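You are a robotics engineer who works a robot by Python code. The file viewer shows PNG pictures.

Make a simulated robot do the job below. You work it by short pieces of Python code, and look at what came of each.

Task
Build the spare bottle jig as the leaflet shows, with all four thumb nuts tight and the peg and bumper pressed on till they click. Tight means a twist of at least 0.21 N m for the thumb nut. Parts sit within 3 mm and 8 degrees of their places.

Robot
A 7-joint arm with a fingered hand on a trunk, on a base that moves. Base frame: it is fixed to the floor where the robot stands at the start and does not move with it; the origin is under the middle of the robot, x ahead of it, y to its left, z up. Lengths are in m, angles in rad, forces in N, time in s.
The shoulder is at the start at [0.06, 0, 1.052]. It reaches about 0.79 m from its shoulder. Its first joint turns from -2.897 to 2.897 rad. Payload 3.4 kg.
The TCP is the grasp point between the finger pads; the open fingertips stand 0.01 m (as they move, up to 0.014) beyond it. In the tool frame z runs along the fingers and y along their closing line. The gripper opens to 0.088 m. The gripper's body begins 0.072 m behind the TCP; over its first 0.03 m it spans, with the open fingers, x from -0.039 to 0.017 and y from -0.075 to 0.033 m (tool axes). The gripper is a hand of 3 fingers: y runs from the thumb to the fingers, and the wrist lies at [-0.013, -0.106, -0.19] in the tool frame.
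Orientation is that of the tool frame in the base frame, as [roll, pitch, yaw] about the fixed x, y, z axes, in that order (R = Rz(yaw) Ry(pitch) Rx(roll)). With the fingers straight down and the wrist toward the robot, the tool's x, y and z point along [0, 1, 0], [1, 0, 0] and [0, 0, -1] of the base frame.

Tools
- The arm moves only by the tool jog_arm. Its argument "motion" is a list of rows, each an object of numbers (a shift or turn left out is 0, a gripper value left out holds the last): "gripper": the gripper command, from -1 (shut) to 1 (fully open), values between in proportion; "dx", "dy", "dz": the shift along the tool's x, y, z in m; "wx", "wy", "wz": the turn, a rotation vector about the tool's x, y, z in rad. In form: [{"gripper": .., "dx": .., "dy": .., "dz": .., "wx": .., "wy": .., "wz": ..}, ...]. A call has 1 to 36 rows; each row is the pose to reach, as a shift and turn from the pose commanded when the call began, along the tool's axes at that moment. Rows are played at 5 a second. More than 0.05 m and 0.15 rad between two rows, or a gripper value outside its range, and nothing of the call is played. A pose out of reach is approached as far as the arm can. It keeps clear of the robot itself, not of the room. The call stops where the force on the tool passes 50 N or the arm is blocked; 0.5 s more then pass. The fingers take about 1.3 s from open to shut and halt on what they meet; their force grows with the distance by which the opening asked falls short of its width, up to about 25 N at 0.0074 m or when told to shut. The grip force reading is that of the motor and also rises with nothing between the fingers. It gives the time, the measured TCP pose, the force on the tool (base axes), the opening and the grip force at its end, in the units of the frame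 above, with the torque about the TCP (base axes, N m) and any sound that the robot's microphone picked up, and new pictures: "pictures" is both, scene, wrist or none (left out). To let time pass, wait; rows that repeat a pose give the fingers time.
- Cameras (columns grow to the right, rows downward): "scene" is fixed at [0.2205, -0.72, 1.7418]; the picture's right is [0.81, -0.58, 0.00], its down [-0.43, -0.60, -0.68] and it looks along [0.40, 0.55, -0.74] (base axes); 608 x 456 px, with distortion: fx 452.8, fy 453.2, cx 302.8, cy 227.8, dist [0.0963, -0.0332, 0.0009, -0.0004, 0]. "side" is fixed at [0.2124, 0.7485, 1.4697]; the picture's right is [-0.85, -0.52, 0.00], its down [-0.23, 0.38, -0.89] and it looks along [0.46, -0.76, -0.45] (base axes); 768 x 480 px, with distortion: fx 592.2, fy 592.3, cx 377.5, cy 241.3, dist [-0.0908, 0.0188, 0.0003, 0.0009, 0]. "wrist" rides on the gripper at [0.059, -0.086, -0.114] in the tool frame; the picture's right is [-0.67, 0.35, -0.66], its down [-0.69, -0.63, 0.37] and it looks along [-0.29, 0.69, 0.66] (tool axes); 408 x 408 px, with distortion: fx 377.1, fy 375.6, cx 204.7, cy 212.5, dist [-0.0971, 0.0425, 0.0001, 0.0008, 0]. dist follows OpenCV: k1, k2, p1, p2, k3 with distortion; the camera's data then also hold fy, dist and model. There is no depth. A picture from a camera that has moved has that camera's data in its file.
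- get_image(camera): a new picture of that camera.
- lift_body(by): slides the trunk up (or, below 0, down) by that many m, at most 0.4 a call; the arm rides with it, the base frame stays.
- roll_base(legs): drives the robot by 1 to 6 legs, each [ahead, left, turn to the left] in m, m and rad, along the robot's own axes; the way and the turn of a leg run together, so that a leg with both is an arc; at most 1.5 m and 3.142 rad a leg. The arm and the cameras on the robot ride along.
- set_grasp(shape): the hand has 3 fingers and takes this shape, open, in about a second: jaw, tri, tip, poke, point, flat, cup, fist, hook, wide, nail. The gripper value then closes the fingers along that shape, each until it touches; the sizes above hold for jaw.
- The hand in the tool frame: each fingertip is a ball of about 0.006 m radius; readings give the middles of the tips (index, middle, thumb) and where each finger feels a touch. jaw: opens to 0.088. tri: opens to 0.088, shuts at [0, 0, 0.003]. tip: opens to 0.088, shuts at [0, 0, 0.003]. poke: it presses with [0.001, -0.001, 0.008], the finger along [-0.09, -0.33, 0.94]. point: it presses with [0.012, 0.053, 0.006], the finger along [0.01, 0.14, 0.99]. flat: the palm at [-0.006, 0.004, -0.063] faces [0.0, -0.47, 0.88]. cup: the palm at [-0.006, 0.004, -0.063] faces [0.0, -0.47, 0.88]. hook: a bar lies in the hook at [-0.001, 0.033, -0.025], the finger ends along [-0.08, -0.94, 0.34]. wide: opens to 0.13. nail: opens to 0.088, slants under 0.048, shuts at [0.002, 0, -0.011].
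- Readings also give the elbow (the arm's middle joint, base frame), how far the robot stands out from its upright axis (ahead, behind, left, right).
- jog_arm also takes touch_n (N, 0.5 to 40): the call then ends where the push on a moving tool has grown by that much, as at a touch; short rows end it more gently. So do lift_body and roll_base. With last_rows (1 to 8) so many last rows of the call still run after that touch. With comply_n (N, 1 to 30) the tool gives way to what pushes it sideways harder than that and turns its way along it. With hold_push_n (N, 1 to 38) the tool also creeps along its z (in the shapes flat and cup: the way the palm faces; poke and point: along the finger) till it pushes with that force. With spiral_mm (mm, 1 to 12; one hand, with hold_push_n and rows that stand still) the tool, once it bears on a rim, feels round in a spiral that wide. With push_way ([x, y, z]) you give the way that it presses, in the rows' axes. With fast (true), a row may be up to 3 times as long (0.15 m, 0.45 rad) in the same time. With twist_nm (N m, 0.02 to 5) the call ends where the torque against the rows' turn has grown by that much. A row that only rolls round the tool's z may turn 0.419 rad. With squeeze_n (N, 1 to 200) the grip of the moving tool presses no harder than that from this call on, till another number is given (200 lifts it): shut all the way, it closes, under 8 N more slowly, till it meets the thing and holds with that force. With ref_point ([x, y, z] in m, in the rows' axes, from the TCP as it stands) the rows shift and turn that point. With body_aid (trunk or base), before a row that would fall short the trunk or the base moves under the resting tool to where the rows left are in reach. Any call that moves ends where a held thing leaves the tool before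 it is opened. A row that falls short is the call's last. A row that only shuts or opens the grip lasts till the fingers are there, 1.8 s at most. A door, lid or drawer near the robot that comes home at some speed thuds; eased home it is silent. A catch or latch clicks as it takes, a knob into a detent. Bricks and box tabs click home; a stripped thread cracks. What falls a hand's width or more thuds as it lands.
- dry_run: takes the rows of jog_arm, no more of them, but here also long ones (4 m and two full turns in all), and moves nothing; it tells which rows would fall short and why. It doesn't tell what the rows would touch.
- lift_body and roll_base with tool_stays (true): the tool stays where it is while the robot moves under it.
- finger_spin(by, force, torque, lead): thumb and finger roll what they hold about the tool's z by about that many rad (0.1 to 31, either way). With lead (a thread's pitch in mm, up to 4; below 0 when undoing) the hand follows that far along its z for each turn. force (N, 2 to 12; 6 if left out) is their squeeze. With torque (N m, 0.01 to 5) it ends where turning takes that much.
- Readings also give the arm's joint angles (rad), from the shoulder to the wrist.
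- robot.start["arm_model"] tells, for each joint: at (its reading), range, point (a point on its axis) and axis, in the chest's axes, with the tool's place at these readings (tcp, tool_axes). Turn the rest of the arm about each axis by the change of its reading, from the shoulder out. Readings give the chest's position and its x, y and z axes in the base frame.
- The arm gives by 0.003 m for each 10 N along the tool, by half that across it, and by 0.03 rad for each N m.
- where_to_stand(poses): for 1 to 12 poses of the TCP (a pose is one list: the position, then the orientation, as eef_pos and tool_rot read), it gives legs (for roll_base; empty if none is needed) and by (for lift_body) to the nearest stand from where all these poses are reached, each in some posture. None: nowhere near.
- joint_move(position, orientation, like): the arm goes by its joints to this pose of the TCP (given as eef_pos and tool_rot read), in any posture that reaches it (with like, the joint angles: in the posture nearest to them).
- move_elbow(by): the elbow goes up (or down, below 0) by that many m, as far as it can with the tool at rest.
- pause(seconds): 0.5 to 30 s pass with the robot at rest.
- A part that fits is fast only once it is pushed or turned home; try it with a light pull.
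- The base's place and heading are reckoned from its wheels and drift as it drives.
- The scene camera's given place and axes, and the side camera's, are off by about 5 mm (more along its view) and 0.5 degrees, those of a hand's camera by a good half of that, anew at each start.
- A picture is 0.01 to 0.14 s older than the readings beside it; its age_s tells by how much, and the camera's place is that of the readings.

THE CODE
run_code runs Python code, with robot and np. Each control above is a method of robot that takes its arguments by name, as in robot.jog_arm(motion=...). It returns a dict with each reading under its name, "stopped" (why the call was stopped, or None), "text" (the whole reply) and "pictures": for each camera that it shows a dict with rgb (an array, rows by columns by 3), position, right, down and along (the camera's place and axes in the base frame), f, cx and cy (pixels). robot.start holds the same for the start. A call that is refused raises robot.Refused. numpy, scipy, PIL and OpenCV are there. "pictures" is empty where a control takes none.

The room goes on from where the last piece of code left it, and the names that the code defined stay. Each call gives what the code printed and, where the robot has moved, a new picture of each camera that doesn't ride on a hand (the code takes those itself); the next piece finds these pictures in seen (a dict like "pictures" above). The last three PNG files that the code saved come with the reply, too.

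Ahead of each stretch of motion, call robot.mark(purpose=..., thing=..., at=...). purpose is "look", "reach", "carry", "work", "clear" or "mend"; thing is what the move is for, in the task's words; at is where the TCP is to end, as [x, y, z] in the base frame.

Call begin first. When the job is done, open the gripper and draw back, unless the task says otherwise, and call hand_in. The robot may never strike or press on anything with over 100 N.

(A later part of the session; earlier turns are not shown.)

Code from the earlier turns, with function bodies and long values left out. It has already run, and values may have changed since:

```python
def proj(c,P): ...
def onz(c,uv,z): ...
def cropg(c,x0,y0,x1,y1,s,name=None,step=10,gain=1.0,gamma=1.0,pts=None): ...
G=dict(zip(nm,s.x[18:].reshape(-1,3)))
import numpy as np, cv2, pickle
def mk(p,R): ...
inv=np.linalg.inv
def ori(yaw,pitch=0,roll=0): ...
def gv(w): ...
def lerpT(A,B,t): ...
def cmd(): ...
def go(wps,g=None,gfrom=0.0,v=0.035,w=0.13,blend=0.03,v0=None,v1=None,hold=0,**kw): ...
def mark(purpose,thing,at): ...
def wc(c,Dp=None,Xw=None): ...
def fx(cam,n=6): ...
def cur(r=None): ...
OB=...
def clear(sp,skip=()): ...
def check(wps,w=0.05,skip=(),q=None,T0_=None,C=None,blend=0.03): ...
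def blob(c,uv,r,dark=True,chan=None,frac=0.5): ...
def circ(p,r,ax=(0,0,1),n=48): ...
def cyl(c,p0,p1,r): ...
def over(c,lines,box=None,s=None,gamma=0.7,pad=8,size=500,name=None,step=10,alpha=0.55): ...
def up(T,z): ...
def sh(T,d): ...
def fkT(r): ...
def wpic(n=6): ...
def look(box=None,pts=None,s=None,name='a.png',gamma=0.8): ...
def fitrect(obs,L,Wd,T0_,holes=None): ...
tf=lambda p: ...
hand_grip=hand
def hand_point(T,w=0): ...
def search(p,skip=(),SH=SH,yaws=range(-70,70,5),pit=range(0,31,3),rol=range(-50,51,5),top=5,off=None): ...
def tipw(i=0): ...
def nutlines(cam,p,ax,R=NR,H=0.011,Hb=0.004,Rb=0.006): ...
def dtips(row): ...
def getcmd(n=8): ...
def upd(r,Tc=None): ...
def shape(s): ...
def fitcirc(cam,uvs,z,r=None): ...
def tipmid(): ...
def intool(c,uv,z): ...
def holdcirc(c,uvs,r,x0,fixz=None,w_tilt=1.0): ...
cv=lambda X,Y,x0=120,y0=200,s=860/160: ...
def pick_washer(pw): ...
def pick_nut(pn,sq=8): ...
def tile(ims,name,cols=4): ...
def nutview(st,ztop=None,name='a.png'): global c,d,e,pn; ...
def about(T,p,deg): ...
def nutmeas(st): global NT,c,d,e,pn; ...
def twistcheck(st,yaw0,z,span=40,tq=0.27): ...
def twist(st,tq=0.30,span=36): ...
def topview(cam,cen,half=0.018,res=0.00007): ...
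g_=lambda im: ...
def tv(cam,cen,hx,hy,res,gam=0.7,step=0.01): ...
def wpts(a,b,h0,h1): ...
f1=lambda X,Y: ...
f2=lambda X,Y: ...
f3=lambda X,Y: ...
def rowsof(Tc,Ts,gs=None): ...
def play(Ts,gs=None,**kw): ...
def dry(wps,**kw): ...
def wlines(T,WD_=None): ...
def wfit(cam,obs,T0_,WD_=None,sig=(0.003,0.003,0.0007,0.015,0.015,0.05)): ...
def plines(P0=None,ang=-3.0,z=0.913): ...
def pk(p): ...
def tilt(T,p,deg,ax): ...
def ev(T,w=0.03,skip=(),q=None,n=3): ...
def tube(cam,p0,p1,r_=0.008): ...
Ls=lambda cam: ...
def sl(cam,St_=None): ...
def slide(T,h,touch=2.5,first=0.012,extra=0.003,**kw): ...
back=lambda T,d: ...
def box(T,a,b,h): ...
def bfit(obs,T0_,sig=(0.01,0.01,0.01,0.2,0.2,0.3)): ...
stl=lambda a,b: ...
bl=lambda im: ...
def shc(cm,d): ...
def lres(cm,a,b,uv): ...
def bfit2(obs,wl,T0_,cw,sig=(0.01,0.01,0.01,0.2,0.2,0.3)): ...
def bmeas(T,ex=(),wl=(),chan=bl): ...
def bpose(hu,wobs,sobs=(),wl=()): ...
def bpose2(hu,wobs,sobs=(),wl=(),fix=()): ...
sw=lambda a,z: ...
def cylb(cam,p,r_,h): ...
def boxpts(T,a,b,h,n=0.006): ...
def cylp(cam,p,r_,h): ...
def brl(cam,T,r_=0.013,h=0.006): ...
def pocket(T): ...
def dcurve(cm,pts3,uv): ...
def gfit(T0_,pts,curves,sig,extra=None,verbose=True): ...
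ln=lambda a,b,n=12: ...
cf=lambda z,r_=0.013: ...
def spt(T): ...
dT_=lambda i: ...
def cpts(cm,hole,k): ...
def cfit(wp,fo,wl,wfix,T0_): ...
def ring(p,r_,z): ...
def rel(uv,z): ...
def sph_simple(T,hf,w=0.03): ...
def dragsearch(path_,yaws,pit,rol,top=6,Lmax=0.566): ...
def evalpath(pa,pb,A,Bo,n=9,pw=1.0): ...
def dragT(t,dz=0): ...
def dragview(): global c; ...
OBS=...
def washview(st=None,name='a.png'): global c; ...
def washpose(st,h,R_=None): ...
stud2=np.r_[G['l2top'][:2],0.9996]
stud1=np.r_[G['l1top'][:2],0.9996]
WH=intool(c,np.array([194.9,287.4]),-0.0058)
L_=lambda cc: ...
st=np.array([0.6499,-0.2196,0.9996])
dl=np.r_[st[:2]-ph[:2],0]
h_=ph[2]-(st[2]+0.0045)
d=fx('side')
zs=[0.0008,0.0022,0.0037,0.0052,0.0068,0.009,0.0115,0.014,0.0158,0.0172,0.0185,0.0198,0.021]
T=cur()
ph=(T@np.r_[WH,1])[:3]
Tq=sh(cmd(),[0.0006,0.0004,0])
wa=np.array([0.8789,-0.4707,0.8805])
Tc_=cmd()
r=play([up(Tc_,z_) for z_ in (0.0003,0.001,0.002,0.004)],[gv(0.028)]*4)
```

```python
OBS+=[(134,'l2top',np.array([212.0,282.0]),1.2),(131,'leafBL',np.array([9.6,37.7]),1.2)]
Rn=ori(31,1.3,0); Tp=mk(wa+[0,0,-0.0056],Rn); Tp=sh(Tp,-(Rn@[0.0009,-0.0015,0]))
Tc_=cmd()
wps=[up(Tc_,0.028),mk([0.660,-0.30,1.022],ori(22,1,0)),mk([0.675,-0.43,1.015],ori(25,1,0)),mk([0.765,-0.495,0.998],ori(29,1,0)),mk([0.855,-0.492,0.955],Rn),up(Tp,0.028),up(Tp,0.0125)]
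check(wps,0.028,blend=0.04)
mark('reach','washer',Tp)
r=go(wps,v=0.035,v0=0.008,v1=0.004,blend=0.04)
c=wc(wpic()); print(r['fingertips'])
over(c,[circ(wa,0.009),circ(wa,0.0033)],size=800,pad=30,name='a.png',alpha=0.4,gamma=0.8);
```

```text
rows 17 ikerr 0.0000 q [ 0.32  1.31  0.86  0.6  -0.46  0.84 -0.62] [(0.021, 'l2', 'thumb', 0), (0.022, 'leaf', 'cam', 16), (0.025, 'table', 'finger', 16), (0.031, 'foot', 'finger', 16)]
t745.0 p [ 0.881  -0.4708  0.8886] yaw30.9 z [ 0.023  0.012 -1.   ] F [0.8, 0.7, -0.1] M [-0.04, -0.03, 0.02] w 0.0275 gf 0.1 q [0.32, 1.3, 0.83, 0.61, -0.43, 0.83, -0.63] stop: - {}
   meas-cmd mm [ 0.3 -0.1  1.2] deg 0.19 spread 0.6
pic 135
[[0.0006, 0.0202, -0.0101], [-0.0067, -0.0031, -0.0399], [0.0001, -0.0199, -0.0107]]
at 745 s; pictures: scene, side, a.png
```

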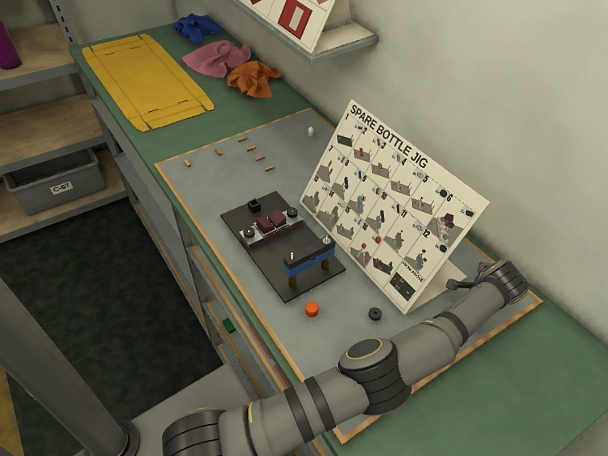

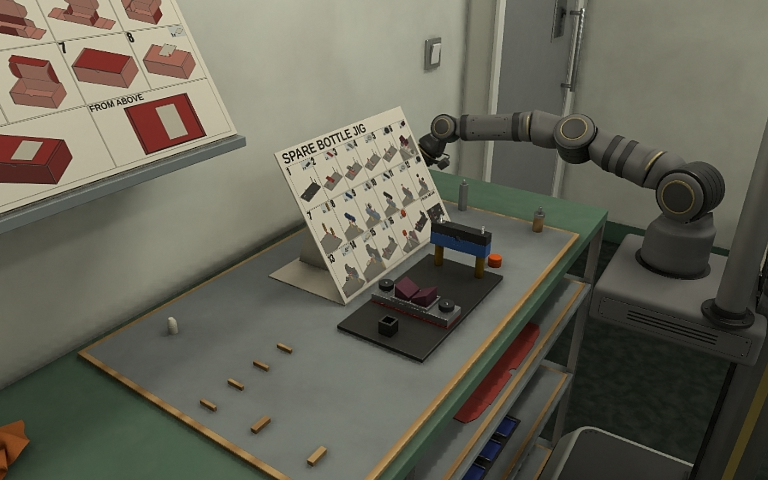

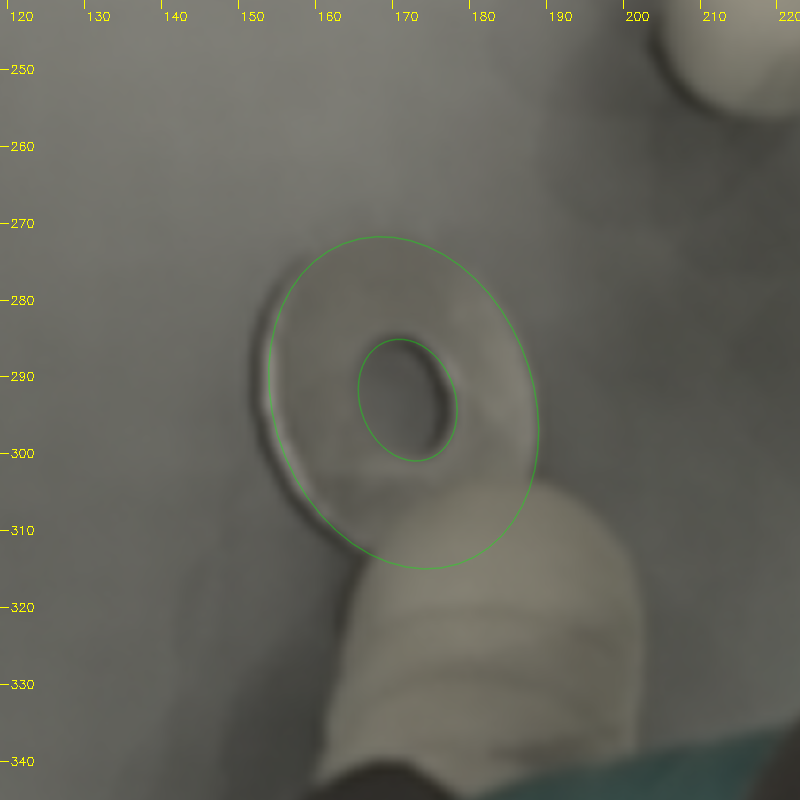

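```python
pw=onz(c,np.array([171.5,292.8]),0.8803); print(pw,(inv(cur())@np.r_[pw,1])[:3])
pick_washer(pw-0.0005*cur()[:3,0])
mark('carry','washer',[stud1[0],stud1[1],0.982])
Tc_=cmd(); r=play([sh(Tc_,[-x_,-x_,z_]) for x_,z_ in ((0,0.002),(0,0.005),(0.0005,0.010),(0.002,0.017),(0.004,0.025))]); washview(); print(r['fingertips'],r.get('touch'))
```

```text
[ 0.8788 -0.4706  0.8803] [ 0.0013 -0.0019  0.0083]
t746.9 p [ 0.8799 -0.4691  0.8756] yaw31.0 z [ 0.021  0.013 -1.   ] F [0.0, 1.3, 0.1] M [-0.02, 0.02, 0.03] w 0.0285 gf 0.0 q [0.32, 1.32, 0.83, 0.63, -0.43, 0.8, -0.63] stop: stopped in row 7: the force on the tool changed by as much as was asked; the commanded pos {}
   meas-cmd mm [-0.5  1.5  0.1] deg 0.08 spread 0.3
t748.7 p [ 0.8801 -0.4691  0.8752] yaw30.9 z [ 0.024  0.014 -1.   ] F [1.6, 1.7, 5.0] M [0.02, 0.01, -0.01] w 0.0135 gf 5.2 q [0.33, 1.32, 0.83, 0.63, -0.43, 0.8, -0.64] stop: - {'mean force': [0.86, 0.02, 3.61], 'touch': [[0.0034, 0.0086, -0.0038], None, [0.0021, -0.0094, -0.0057]]}
   meas-cmd mm [-0.1  1.9  3. ] deg 0.27 spread 0.5
[[0.0024, 0.0121, -0.0102], [-0.0067, -0.0031, -0.0399], [0.0021, -0.0133, -0.0106]]
t750.2 p [ 0.8752 -0.4729  0.897 ] yaw31.0 z [ 0.022  0.012 -1.   ] F [-0.3, 0.9, -0.8] M [0.03, 0.01, -0.04] w 0.0122 gf 3.1 q [0.36, 1.25, 0.83, 0.69, -0.42, 0.81, -0.62] stop: - {'touch': [[0.0003, 0.0063, -0.006], None, [0.0014, -0.0106, -0.005]]}
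   meas-cmd mm [-1.1  2.1 -0.2] deg 0.19 spread 1.0
pic 136
[[0.0017, 0.0098, -0.0104], [-0.0075, -0.0023, -0.0459], [0.0023, -0.0145, -0.0113]] [[0.0003, 0.0063, -0.006], None, [0.0014, -0.0106, -0.005]]
at 750 s; pictures: scene, side, a.png
```

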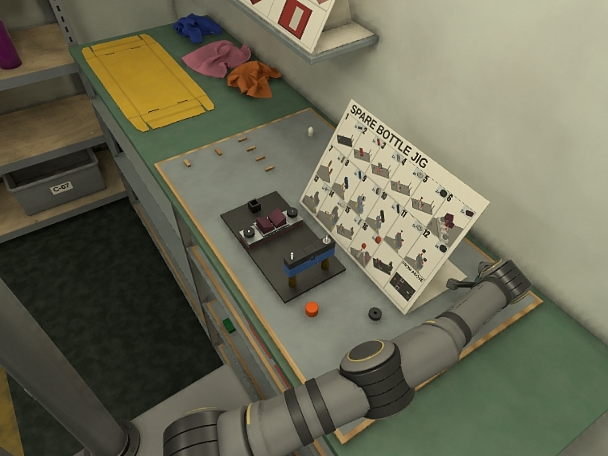

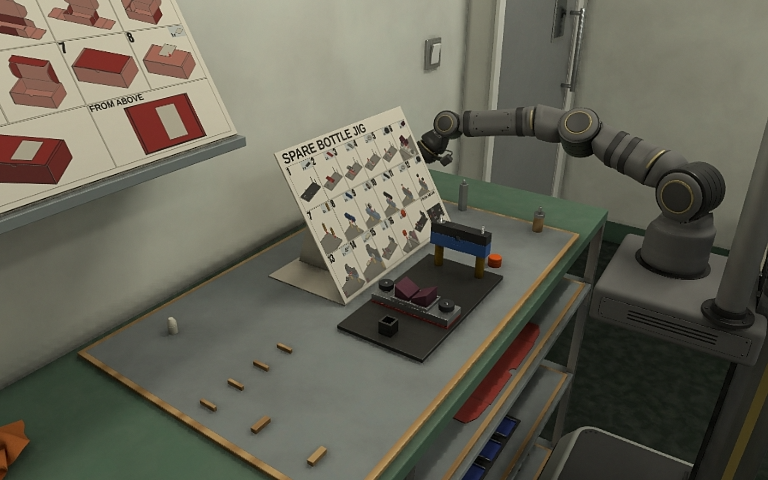

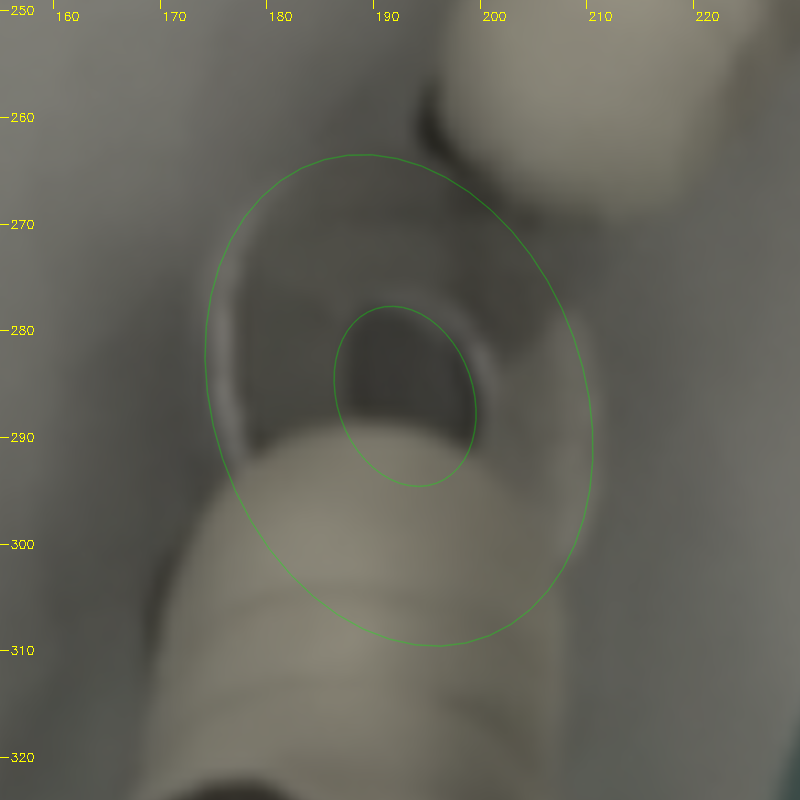

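```python
r=play([cmd()]*3,[-1]*3,squeeze_n=5.5); washview(); print(r['fingertips'],r.get('touch'))
```

```text
t750.9 p [ 0.8756 -0.4736  0.8973] yaw30.9 z [ 0.023  0.012 -1.   ] F [0.6, 0.5, -0.2] M [0.01, -0.01, 0.03] w 0.0122 gf 2.7 q [0.36, 1.25, 0.83, 0.69, -0.42, 0.81, -0.62] stop: - {'mean force': [0.34, -0.08, -0.4], 'touch': [[0.0002, 0.0067, -0.0053], None, [0.0017, -0.011, -0.0053]]}
   meas-cmd mm [-0.7  1.4  0.2] deg 0.22 spread 0.9
pic 137
[[0.0017, 0.0098, -0.0104], [-0.0075, -0.0023, -0.0459], [0.0023, -0.0145, -0.0113]] [[0.0002, 0.0067, -0.0053], None, [0.0017, -0.011, -0.0053]]
at 751 s; pictures: scene, side, a.png
```

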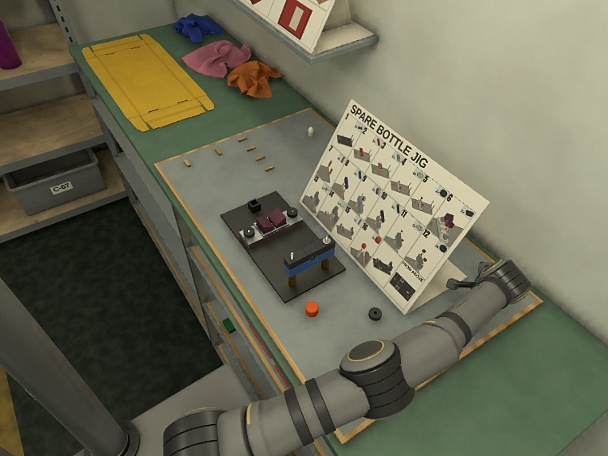

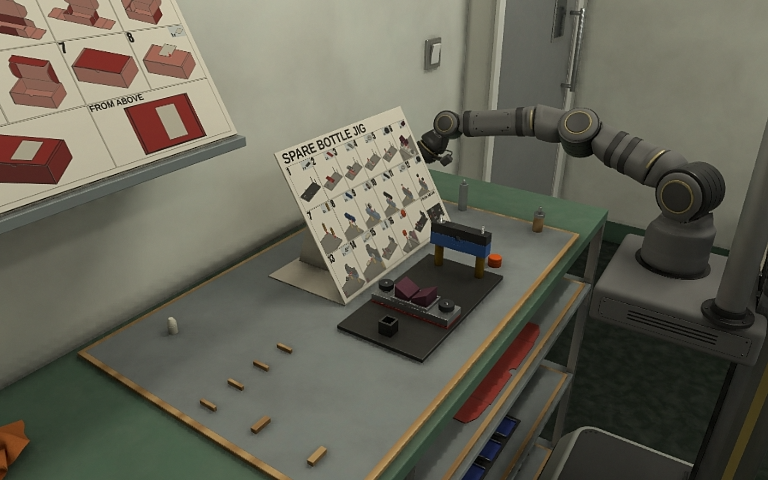

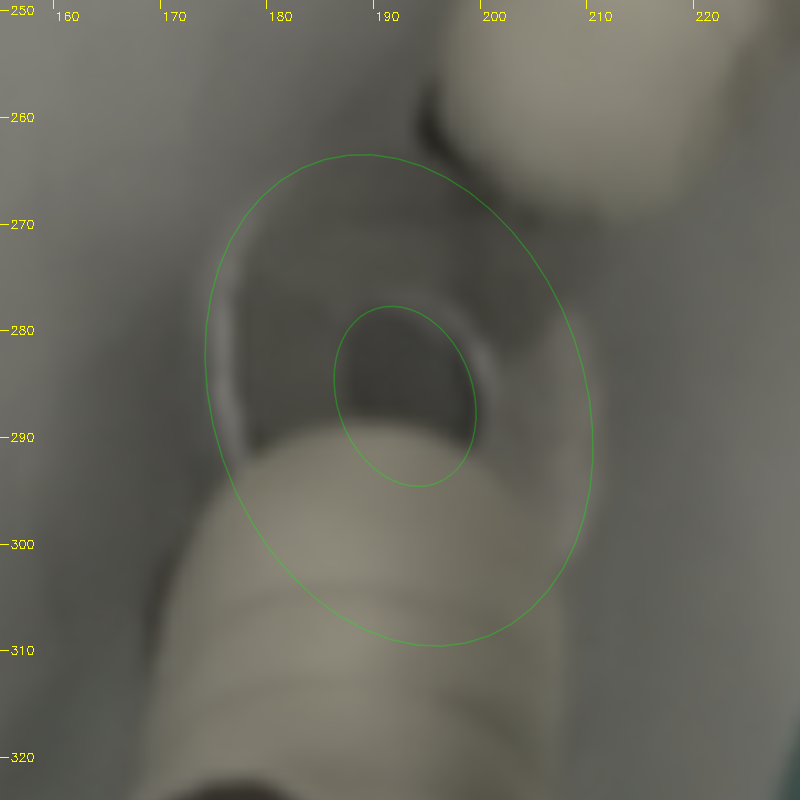

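```python
WH=intool(c,np.array([193.5,285.3]),-0.0058); print(WH)
st=np.r_[stud1[:2]+[0.0013,-0.0003],0.9996]; Rs=ori(22,1.0,0)
Thov=washpose(st,0.012)
wps=[mk([0.850,-0.490,0.955],Rn),mk([0.76,-0.497,0.995],ori(29,1.2,0)),mk([0.65,-0.42,1.008],ori(25,1,0)),sh(Thov,[0.012,-0.04,0.010]),Thov]
check(wps,0.02,blend=0.05)
r=go(wps,v=0.02,v0=0.006,v1=0.005,blend=0.05)
washview(st); T=cur(); ph=(T@np.r_[WH,1])[:3]; print(ph,st)
d=fx('side'); over(d,[circ(ph,0.009)]+cyl(d,stud1,stud1-[0,0,0.015],0.003),size=520,pad=8,alpha=0.3,name='b.png');
```

```text
[ 0.0012 -0.0021 -0.0058]
rows 17 ikerr 0.0000 q [ 1.78  0.05  2.56  2.13 -0.53  0.48  0.74] [(0.026, 'l1', 'thumb', 16), (0.038, 'housing', 'finger', 16), (0.038, 'leaf', 'cam', 0), (0.046, 'nutFR', 'thumb', 0)]
t753.8 p [ 0.7418 -0.4809  0.9965] yaw28.3 z [ 0.023  0.01  -1.   ] F [0.1, 1.2, -0.4] M [0.0, 0.0, -0.03] w 0.0001 gf 0.0 q [0.9, 0.59, 1.03, 1.62, -0.21, 0.6, -0.51] stop: stopped in row 13: the held thing left the tool; the commanded pose is now the measured on {'heard': 'thud'}
   meas-cmd mm [-0.6  0.3  1.2] deg 0.13 spread 0.5
pic 138
[ 0.7393 -0.4809  1.0023] [ 0.5592 -0.2153  0.9996]
at 754 s; pictures: scene, side, a.png, b.png
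```

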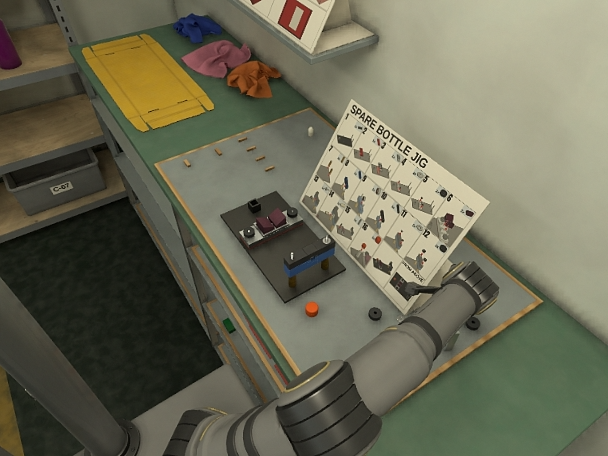

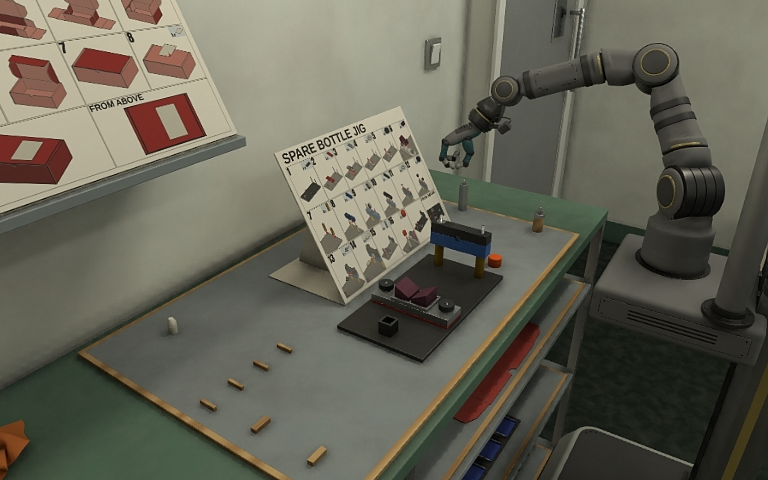

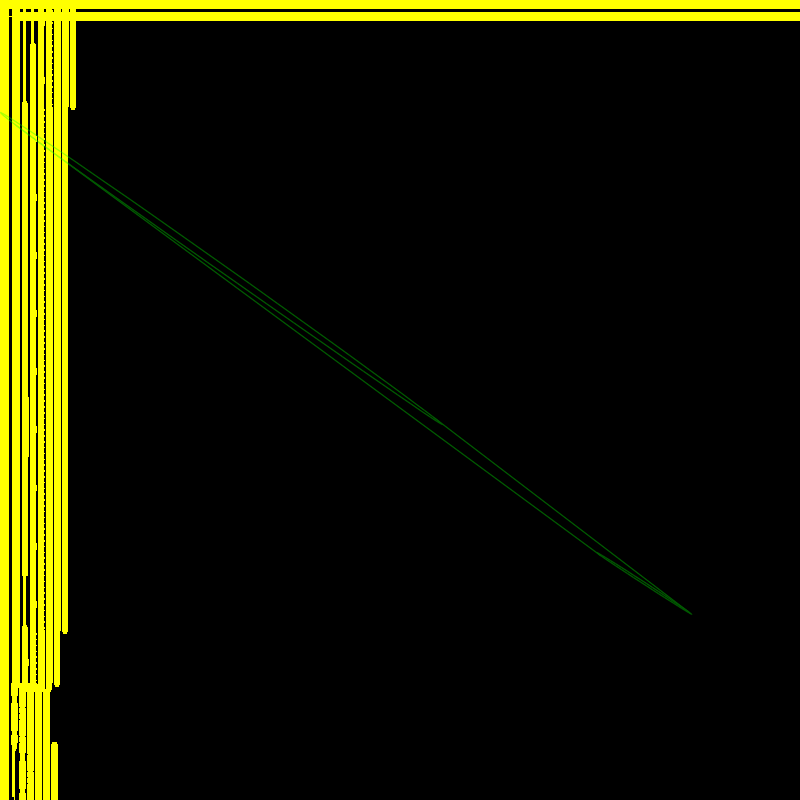

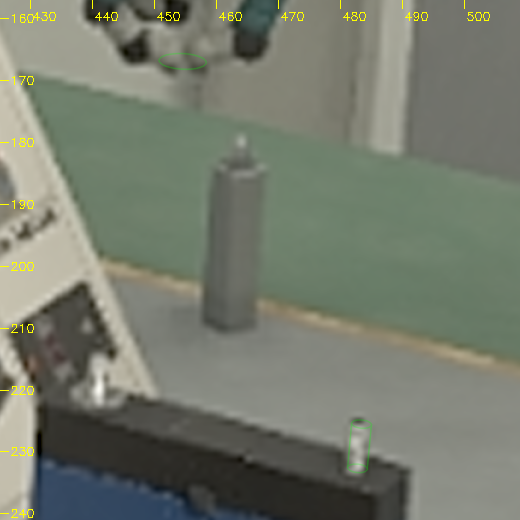

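```python
e=fx('scene'); d=fx('side')
cropg(e,350,270,500,380,7,'a.png',step=10,gamma=0.7)
cropg(c,0,0,408,408,2.2,'b.png',step=20,gamma=0.8)
cropg(d,420,170,560,280,7,'c.png',step=10,gamma=0.7);
```

```text
at 754 s; pictures: a.png, b.png, c.png
```

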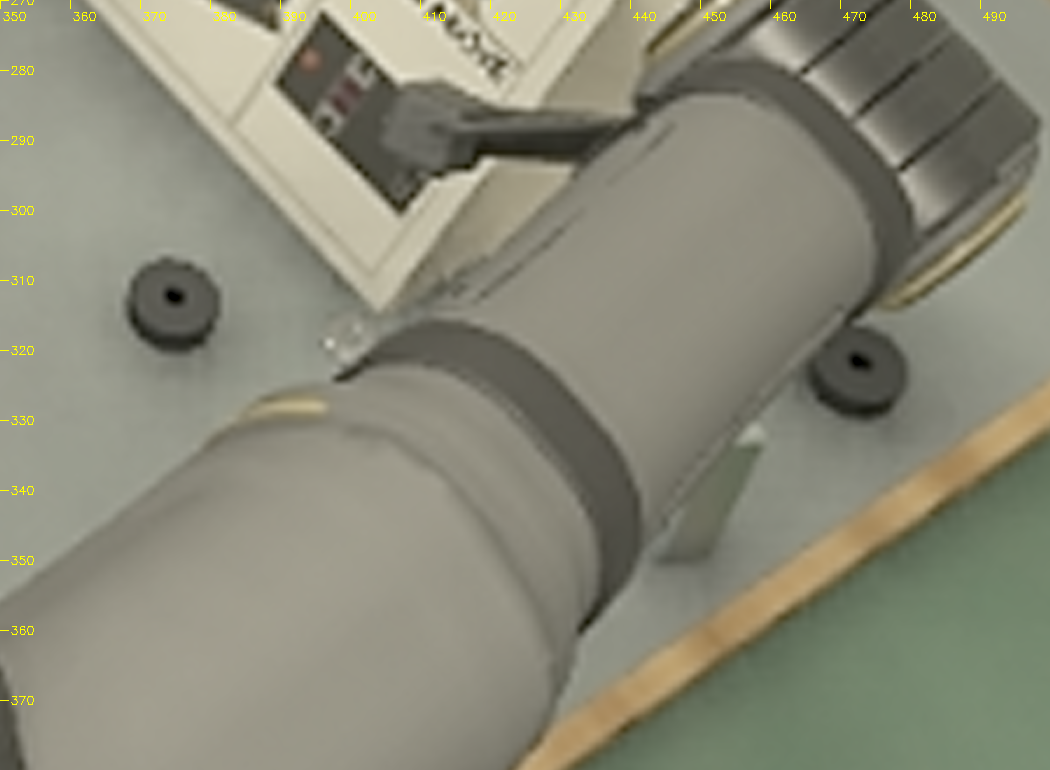

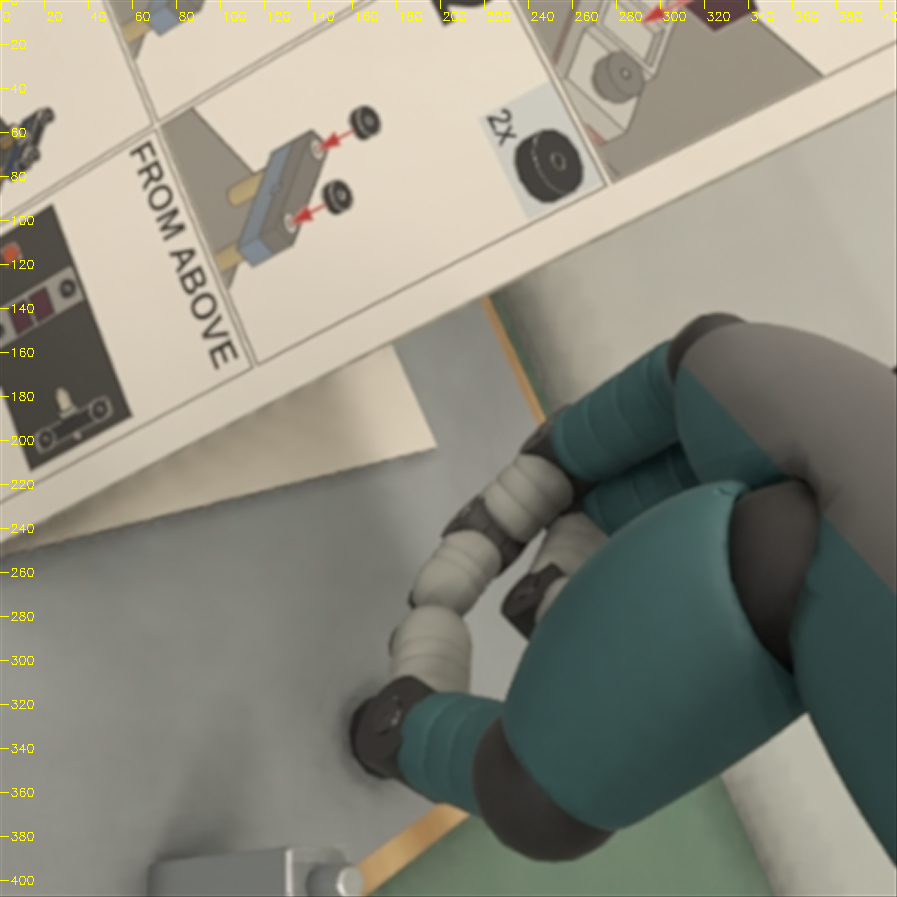

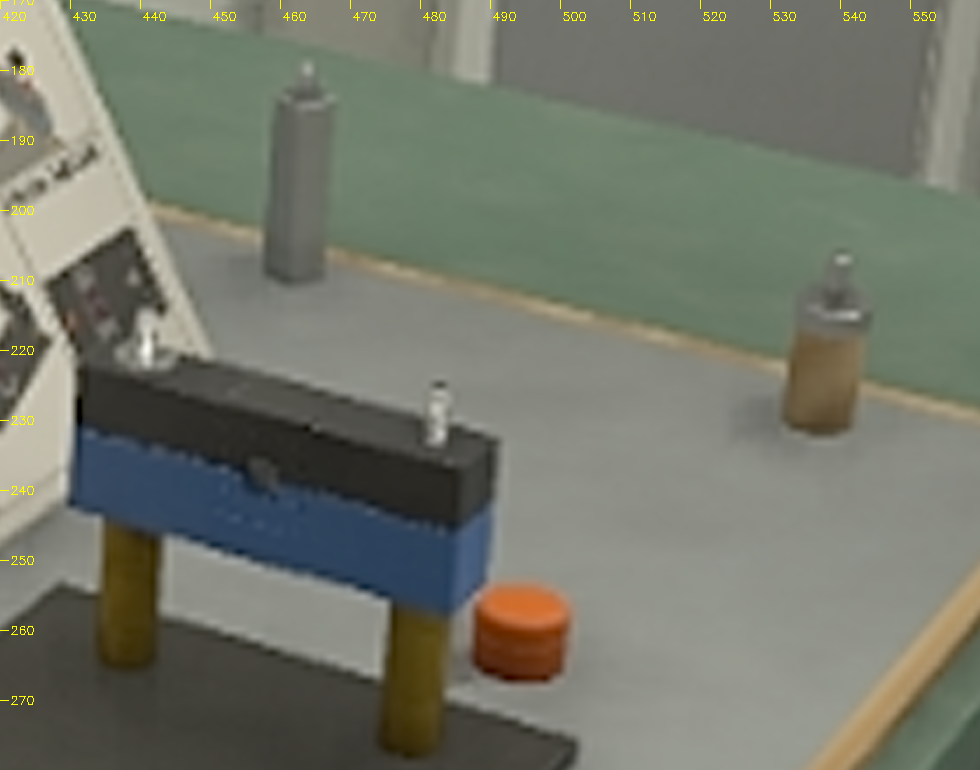

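```python
wa=onz(e,np.array([399.3,318.9]),0.8803); print(wa, G['leafBR'], onz(e,np.array([404.3,314.6]),0.884))
def hand_nail(T,w=0.028):
    g=lambda x:T[:3,:3]@x+T[:3,3]; h=w/2+0.006
    return [(g(p),r_,n) for p,r_,n in [([0.064,-0.097,-0.127],0.022,'cam'),([-0.008,-0.035,-0.1],0.03,'palm'),([-0.006,-0.005,-0.078],0.022,'palm'),([-0.004,0.018,-0.06],0.02,'knuckle'),
      ([0.001,h,-0.011],0.006,'itip'),([0.003,h+0.012,-0.016],0.0075,'iDIP'),([0.006,h+0.021,-0.033],0.008,'iPIP'),([0.008,h*0.5+0.022,-0.05],0.009,'iprox'),
      ([-0.010,0.024,-0.026],0.009,'mPIP'),([-0.0088,0.0,-0.028],0.008,'mDIP'),([-0.012,0.024,-0.045],0.009,'mprox'),
      ([0.001,-h,-0.011],0.0065,'thtip'),([0.002,-h-0.016,-0.016],0.009,'thIP'),([0.004,-h-0.02,-0.045],0.013,'thMCP')]]
hand=hand_nail
OB['leafedge']=np.linspace(G['leafBR'],G['leafBL'],200)
for yw in (70,80,88,95,102,110,120):
    Tp=mk(wa+[0,0,-0.0056],ori(yw,1.3,0)); Tp=sh(Tp,-(Tp[:3,:3]@[0.0005,-0.0015,0])); print(yw,ev(Tp,0.028,n=5))
```

```text
[ 0.6967 -0.4195  0.8803] [ 0.7115 -0.4194  0.8838] [ 0.7109 -0.4194  0.884 ]
70 e0.0000 L0.444 q[0.86, 1.05, 1.12, 1.63, -0.36, 0.74, -1.14] [(-0.004, 'leaf', 'mPIP'), (0.0, 'table', 'thtip'), (0.003, 'leafedge', 'iDIP'), (0.015, 'foot', 'mPIP'), (0.015, 'post', 'flange')]
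80 e0.0000 L0.463 q[0.82, 1.12, 1.15, 1.52, -0.38, 0.9, -1.28] [(-0.0, 'leaf', 'mPIP'), (0.0, 'table', 'thtip'), (0.007, 'leafedge', 'itip'), (0.01, 'post', 'flange'), (0.017, 'foot', 'mPIP')]
88 e0.0000 L0.478 q[0.78, 1.17, 1.16, 1.43, -0.4, 1.03, -1.39] [(0.0, 'table', 'thtip'), (0.002, 'leaf', 'mPIP'), (0.008, 'post', 'flange'), (0.009, 'leafedge', 'mPIP'), (0.017, 'nutMR', 'iDIP')]
95 e0.0000 L0.491 q[0.74, 1.21, 1.17, 1.34, -0.41, 1.14, -1.48] [(0.0, 'table', 'thtip'), (0.005, 'leaf', 'mPIP'), (0.007, 'post', 'flange'), (0.01, 'leafedge', 'mPIP'), (0.013, 'nutMR', 'iDIP')]
102 e0.0000 L0.503 q[0.69, 1.25, 1.18, 1.26, -0.43, 1.25, -1.57] [(0.0, 'table', 'thtip'), (0.005, 'leaf', 'mDIP'), (0.008, 'post', 'flange'), (0.009, 'nutMR', 'iDIP'), (0.012, 'leafedge', 'mPIP')]
110 e0.0000 L0.517 q[0.62, 1.28, 1.18, 1.15, -0.46, 1.38, -1.68] [(0.0, 'table', 'thtip'), (0.005, 'leaf', 'mDIP'), (0.006, 'nutMR', 'iDIP'), (0.01, 'post', 'flange'), (0.012, 'leafedge', 'mDIP')]
120 e0.0000 L0.532 q[0.54, 1.32, 1.18, 1.02, -0.49, 1.53, -1.82] [(0.0, 'table', 'thtip'), (0.002, 'nutMR', 'iDIP'), (0.006, 'leaf', 'mDIP'), (0.011, 'leafedge', 'thtip'), (0.016, 'post', 'flange')]
at 754 s; pictures: none, as the robot has not moved
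```

```python
Rn=ori(99,1.3,0); Tp=mk(wa+[0,0,-0.0056],Rn); Tp=sh(Tp,-(Rn@[0.0005,-0.0015,0]))
wps=[mk([0.700,-0.445,0.985],ori(75,1,0)),sh(Tp,[-0.004,0,0.055]),sh(Tp,[-0.002,0,0.024])]
check(wps,0.028,blend=0.03)
mark('mend','washer',Tp)
r=go(wps,g=gv(0.028),v=0.025,v0=0.008,v1=0.004,blend=0.03,squeeze_n=5)
c=wc(wpic()); print(r['fingertips'])
over(c,[circ(wa,0.009),circ(wa,0.0033),np.linspace(G['leafBR'],G['leafBL'],40)[:12],np.linspace(G['leafBR'],G['leafTR'],40)[:12]],box=[60,150,300,390],size=900,name='a.png',alpha=0.4,gamma=0.8);
d=fx('side'); e=fx('scene')
tile([cropg(d,410,140,530,260,6,None,step=20,gamma=0.7),cropg(e,360,250,480,370,6,None,step=20,gamma=0.7)],'b.png')
```

```text
rows 13 ikerr 0.0000 q [ 0.72  1.18  1.19  1.3  -0.38  1.23 -1.52] [(0.019, 'leaf', 'mDIP', 12), (0.02, 'nutMR', 'iDIP', 12), (0.024, 'table', 'thtip', 12), (0.027, 'post', 'flange', 12)]
t757.2 p [ 0.6939 -0.4179  0.8993] yaw98.9 z [-0.004  0.024 -1.   ] F [0.1, -0.5, 0.6] M [-0.01, -0.04, 0.0] w 0.0274 gf 0.0 q [0.71, 1.16, 1.17, 1.31, -0.36, 1.23, -1.54] stop: - {}
   meas-cmd mm [-1.   0.1  0.6] deg 0.12 spread 0.8
pic 139
[[0.001, 0.0202, -0.009], [-0.0064, -0.0034, -0.0391], [0.0008, -0.0205, -0.0113]]
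at 757 s; pictures: scene, side, a.png, b.png
```

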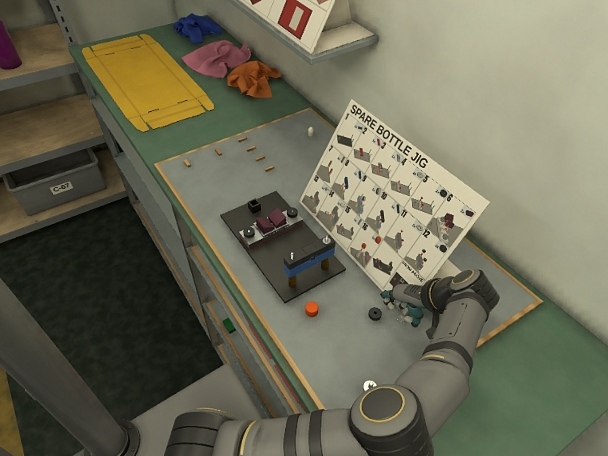

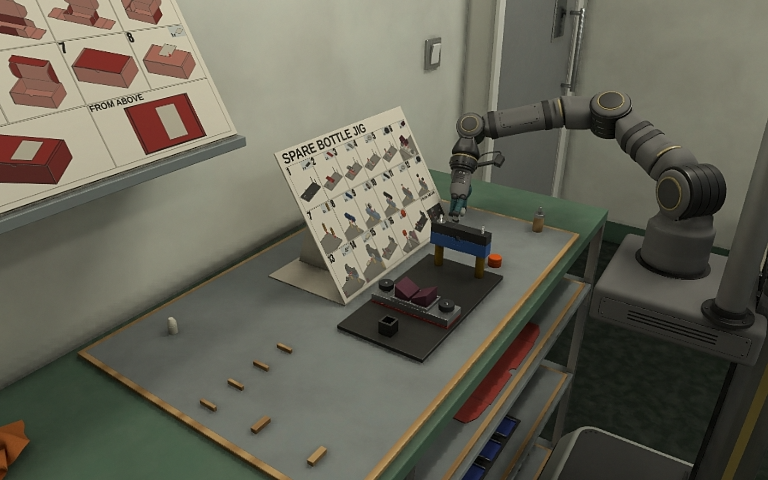

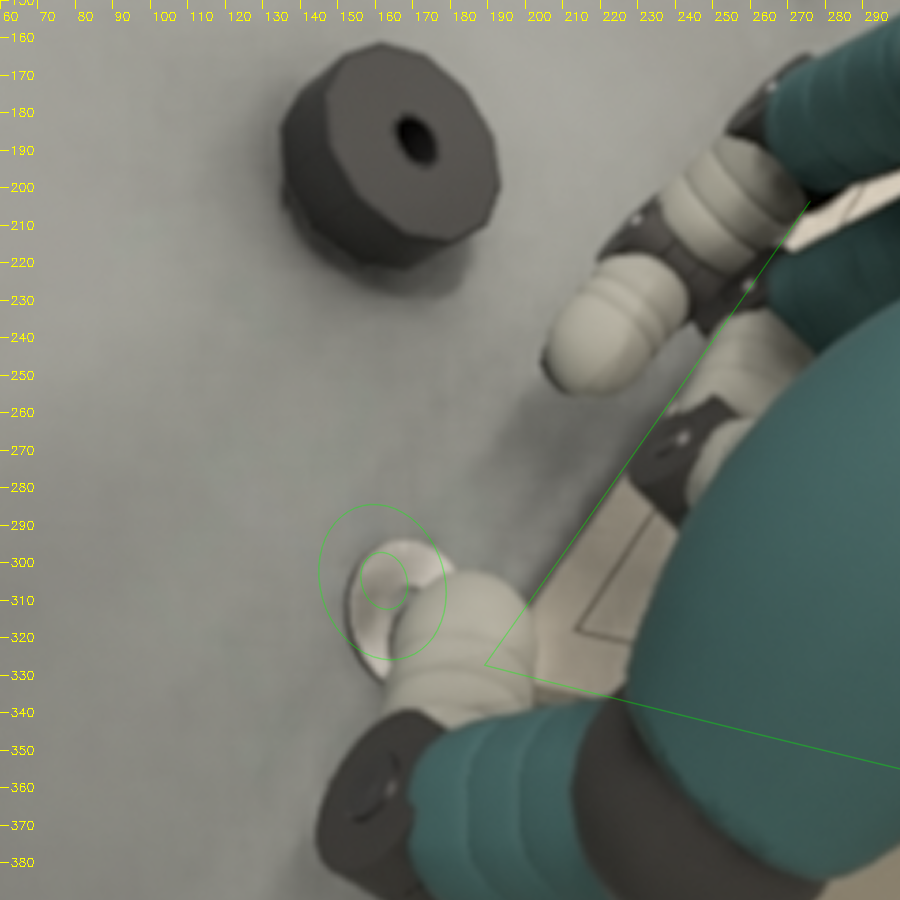

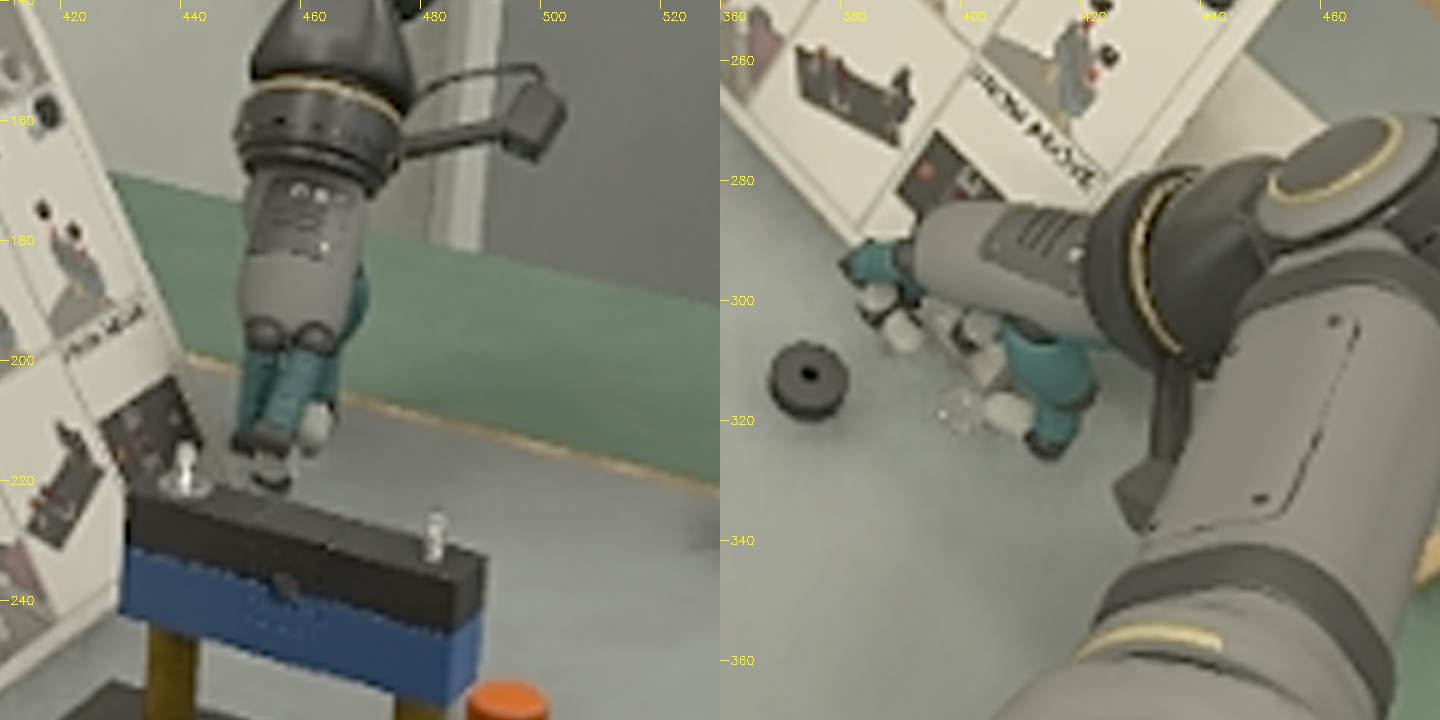

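```python
uv0=proj(c,wa)[0]; pw=onz(c,uv0+[8.6,9.5],0.8803); print(pw)
hb=blob(c,(171,187.7),12); print(hb,onz(c,hb[0],0.8931),G['nutMR'])
print([onz(c,np.array(uv),0.884) for uv in ((227,277),(202,312.5),(203,333),(224,336))])
print(onz(e,np.array([399.5,318.5]),0.8803))
sp=hand_nail(cur()); 
tile([over(c,[circ(pw,0.009),circ(pw,0.0033)],size=600,pad=10,alpha=0.4,gamma=0.8),over(c,[circ(p_,r_,p_-c['position']) for p_,r_,n_ in sp[4:]],box=[130,150,330,390],size=500,alpha=0.5,gamma=0.8),over(d,[circ(p_,r_,p_-d['position']) for p_,r_,n_ in sp[4:]],size=500,alpha=0.5,gamma=0.8)],'a.png')
```

```text
[ 0.7025 -0.4195  0.8803]
(array([170.8688, 187.281 ]), array([ 8.9216, 14.38  ])) [ 0.6608 -0.3822  0.8931] [ 0.6589 -0.3817  0.8929]
[array([ 0.7143, -0.3817,  0.884 ]), array([ 0.7129, -0.4088,  0.884 ]), array([ 0.7187, -0.4159,  0.884 ]), array([ 0.729, -0.408,  0.884])]
[ 0.6978 -0.4191  0.8803]
at 757 s; pictures: a.png
```

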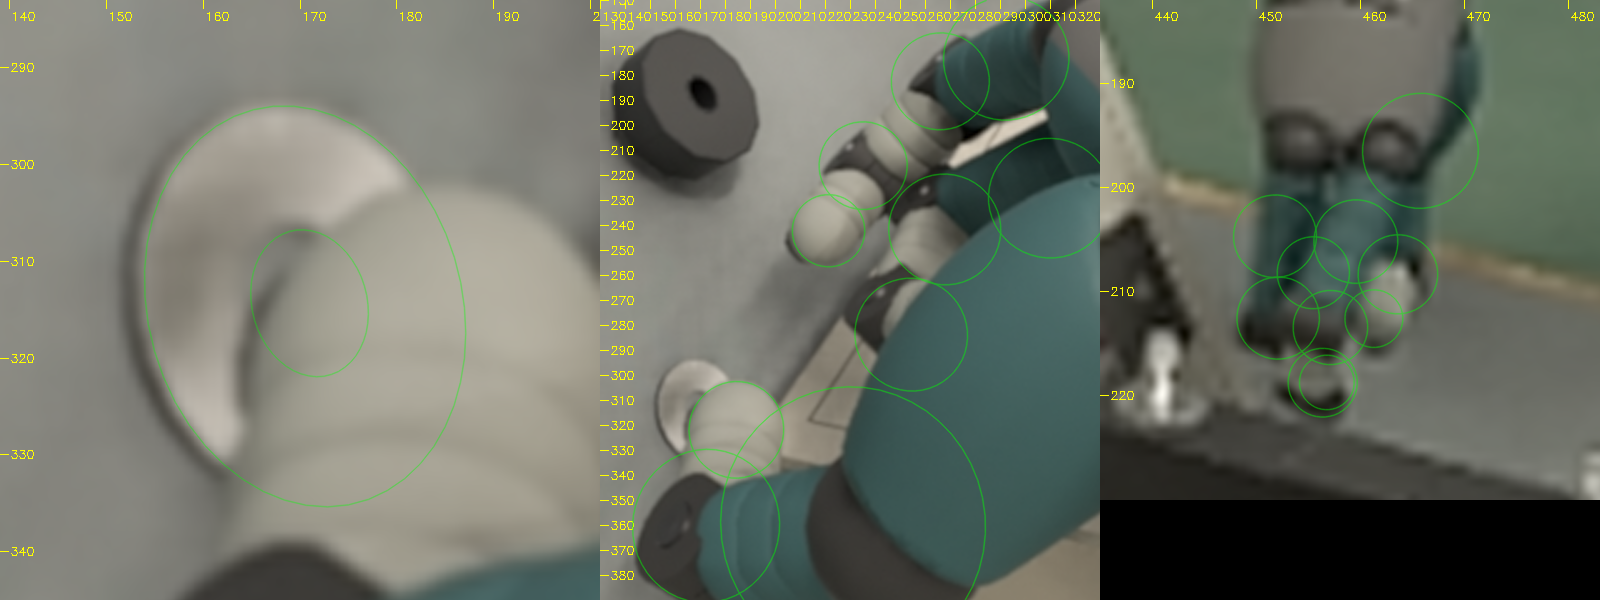

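```python
def pick_washer2(pw,Rn=None,xo=0.0009):
    T=cur(); Tc_=cmd(); Rn=Tc_[:3,:3] if Rn is None else Rn
    Tq=mk(np.r_[(pw-Rn@[xo,-0.0015,-0.005])[:2],T[2,3]],Rn); Tq=sh(Tq,np.r_[(Tc_-T)[:2,3]*0.5,0]); h=T[2,3]-0.8744
    n0=max(2,int((h-0.004)/0.005)); Ts=[up(lerpT(Tc_,Tq,min(1,(i+1)/(n0-1 if n0>2 else n0))),-(h-0.004)*(i+1)/n0) for i in range(n0)]
    Ts+=[up(Tq,-z_) for z_ in (h-0.0022,h-0.0008,h+0.0005,h+0.0015)]
    r=play(Ts,touch_n=6); return r
r=pick_washer2(pw,ori(101,1.3,0)); print(r.get('touch'),r['fingertips']); washview()
```

```text
t759.3 p [ 0.7037 -0.4181  0.8748] yaw101.0 z [-0.003  0.024 -1.   ] F [0.4, 0.4, 3.1] M [0.05, 0.02, 0.0] w 0.0276 gf 0.0 q [0.66, 1.24, 1.16, 1.22, -0.41, 1.25, -1.58] stop: - {'touch': [[0.0041, 0.0181, -0.0037], None, [0.0009, -0.0196, -0.0057]]}
   meas-cmd mm [ 0.  -0.4  1.9] deg 0.10 spread 0.8
[[0.0041, 0.0181, -0.0037], None, [0.0009, -0.0196, -0.0057]] [[0.001, 0.0202, -0.009], [-0.0064, -0.0034, -0.0391], [0.0008, -0.0205, -0.0113]]
pic 140
at 759 s; pictures: scene, side, a.png
```

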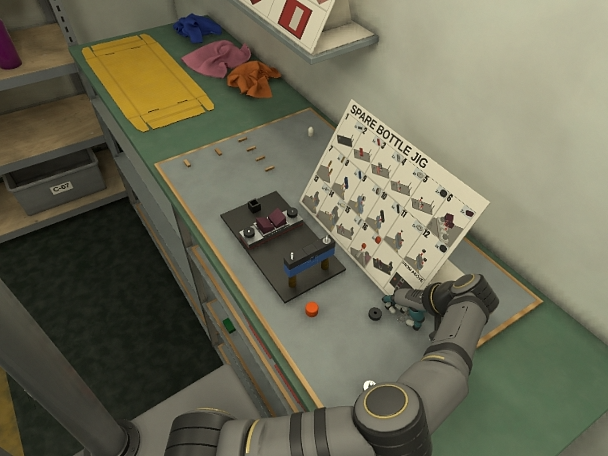

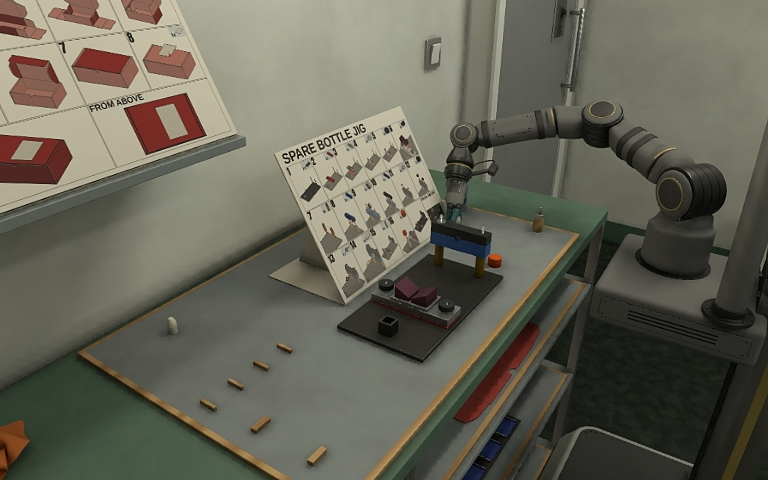

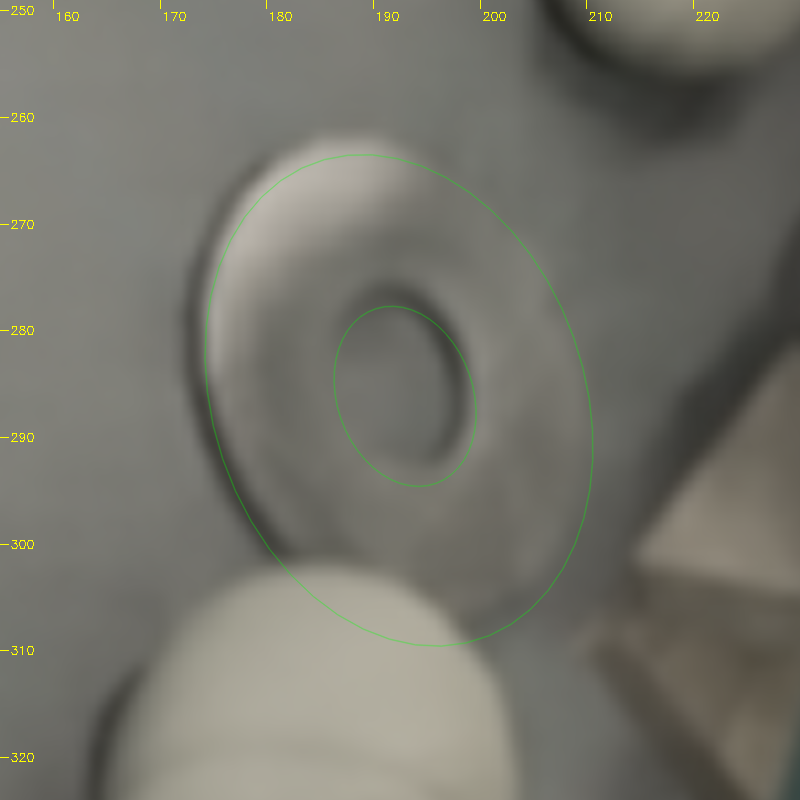

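```python
Tc_=cmd(); Tq=tilt(Tc_,tipw(0),1.1,Tc_[:3,0]); print(Tq[:3,2],(Tq@[0,-0.02,-0.005,1]-Tc_@[0,-0.02,-0.005,1])[:3])
if (Tq@[0,-0.02,-0.005,1])[2]>(Tc_@[0,-0.02,-0.005,1])[2]: Tq=tilt(Tc_,tipw(0),-1.1,Tc_[:3,0])
mark('work','washer',cur())
r=play([Tq]*7,[None]*4+[-1]*3,hold_push_n=5,squeeze_n=5); print(r['fingertips'],r.get('touch'))
mark('carry','washer',[stud1[0],stud1[1],0.982])
Tc_=cmd(); r=play([sh(Tc_,[-x_,0,z_]) for x_,z_ in ((0,0.003),(0,0.007),(0.001,0.013),(0.004,0.021))]); washview(); print(r['fingertips'],r.get('touch'))
```

```text
[-0.0007  0.0034 -1.    ] [ 0.     -0.0001  0.0008]
t761.4 p [ 0.7028 -0.418   0.8748] yaw101.1 z [-0.011  0.037 -0.999] F [1.1, -1.7, 4.2] M [-0.02, -0.02, 0.03] w 0.0123 gf 4.8 q [0.66, 1.25, 1.16, 1.21, -0.4, 1.26, -1.58] stop: - {'mean force': [0.49, -1.59, 4.9], 'touch': [[0.0021, 0.0044, -0.0057], None, [0.0015, -0.0144, -0.0045]]}
   meas-cmd mm [-1.1 -1.1  2.3] deg 0.35 spread 0.5
[[0.0029, 0.0091, -0.0098], [-0.0064, -0.0034, -0.0391], [0.0016, -0.0163, -0.0108]] [[0.0021, 0.0044, -0.0057], None, [0.0015, -0.0144, -0.0045]]
t762.6 p [ 0.699  -0.4171  0.895 ] yaw101.0 z [-0.011  0.039 -0.999] F [-0.6, 0.6, -0.2] M [-0.02, -0.01, 0.0] w 0.0096 gf 5.1 q [0.68, 1.21, 1.18, 1.23, -0.38, 1.28, -1.56] stop: - {'touch': [[0.0002, 0.0059, -0.0055], None, [0.0025, -0.0103, -0.0053]]}
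   meas-cmd mm [-0.8  0.1  1.6] deg 0.23 spread 0.3
pic 141
[[0.0029, 0.0091, -0.0098], [-0.0066, -0.0028, -0.0467], [0.0017, -0.0144, -0.0109]] [[0.0002, 0.0059, -0.0055], None, [0.0025, -0.0103, -0.0053]]
at 763 s; pictures: scene, side, a.png
```

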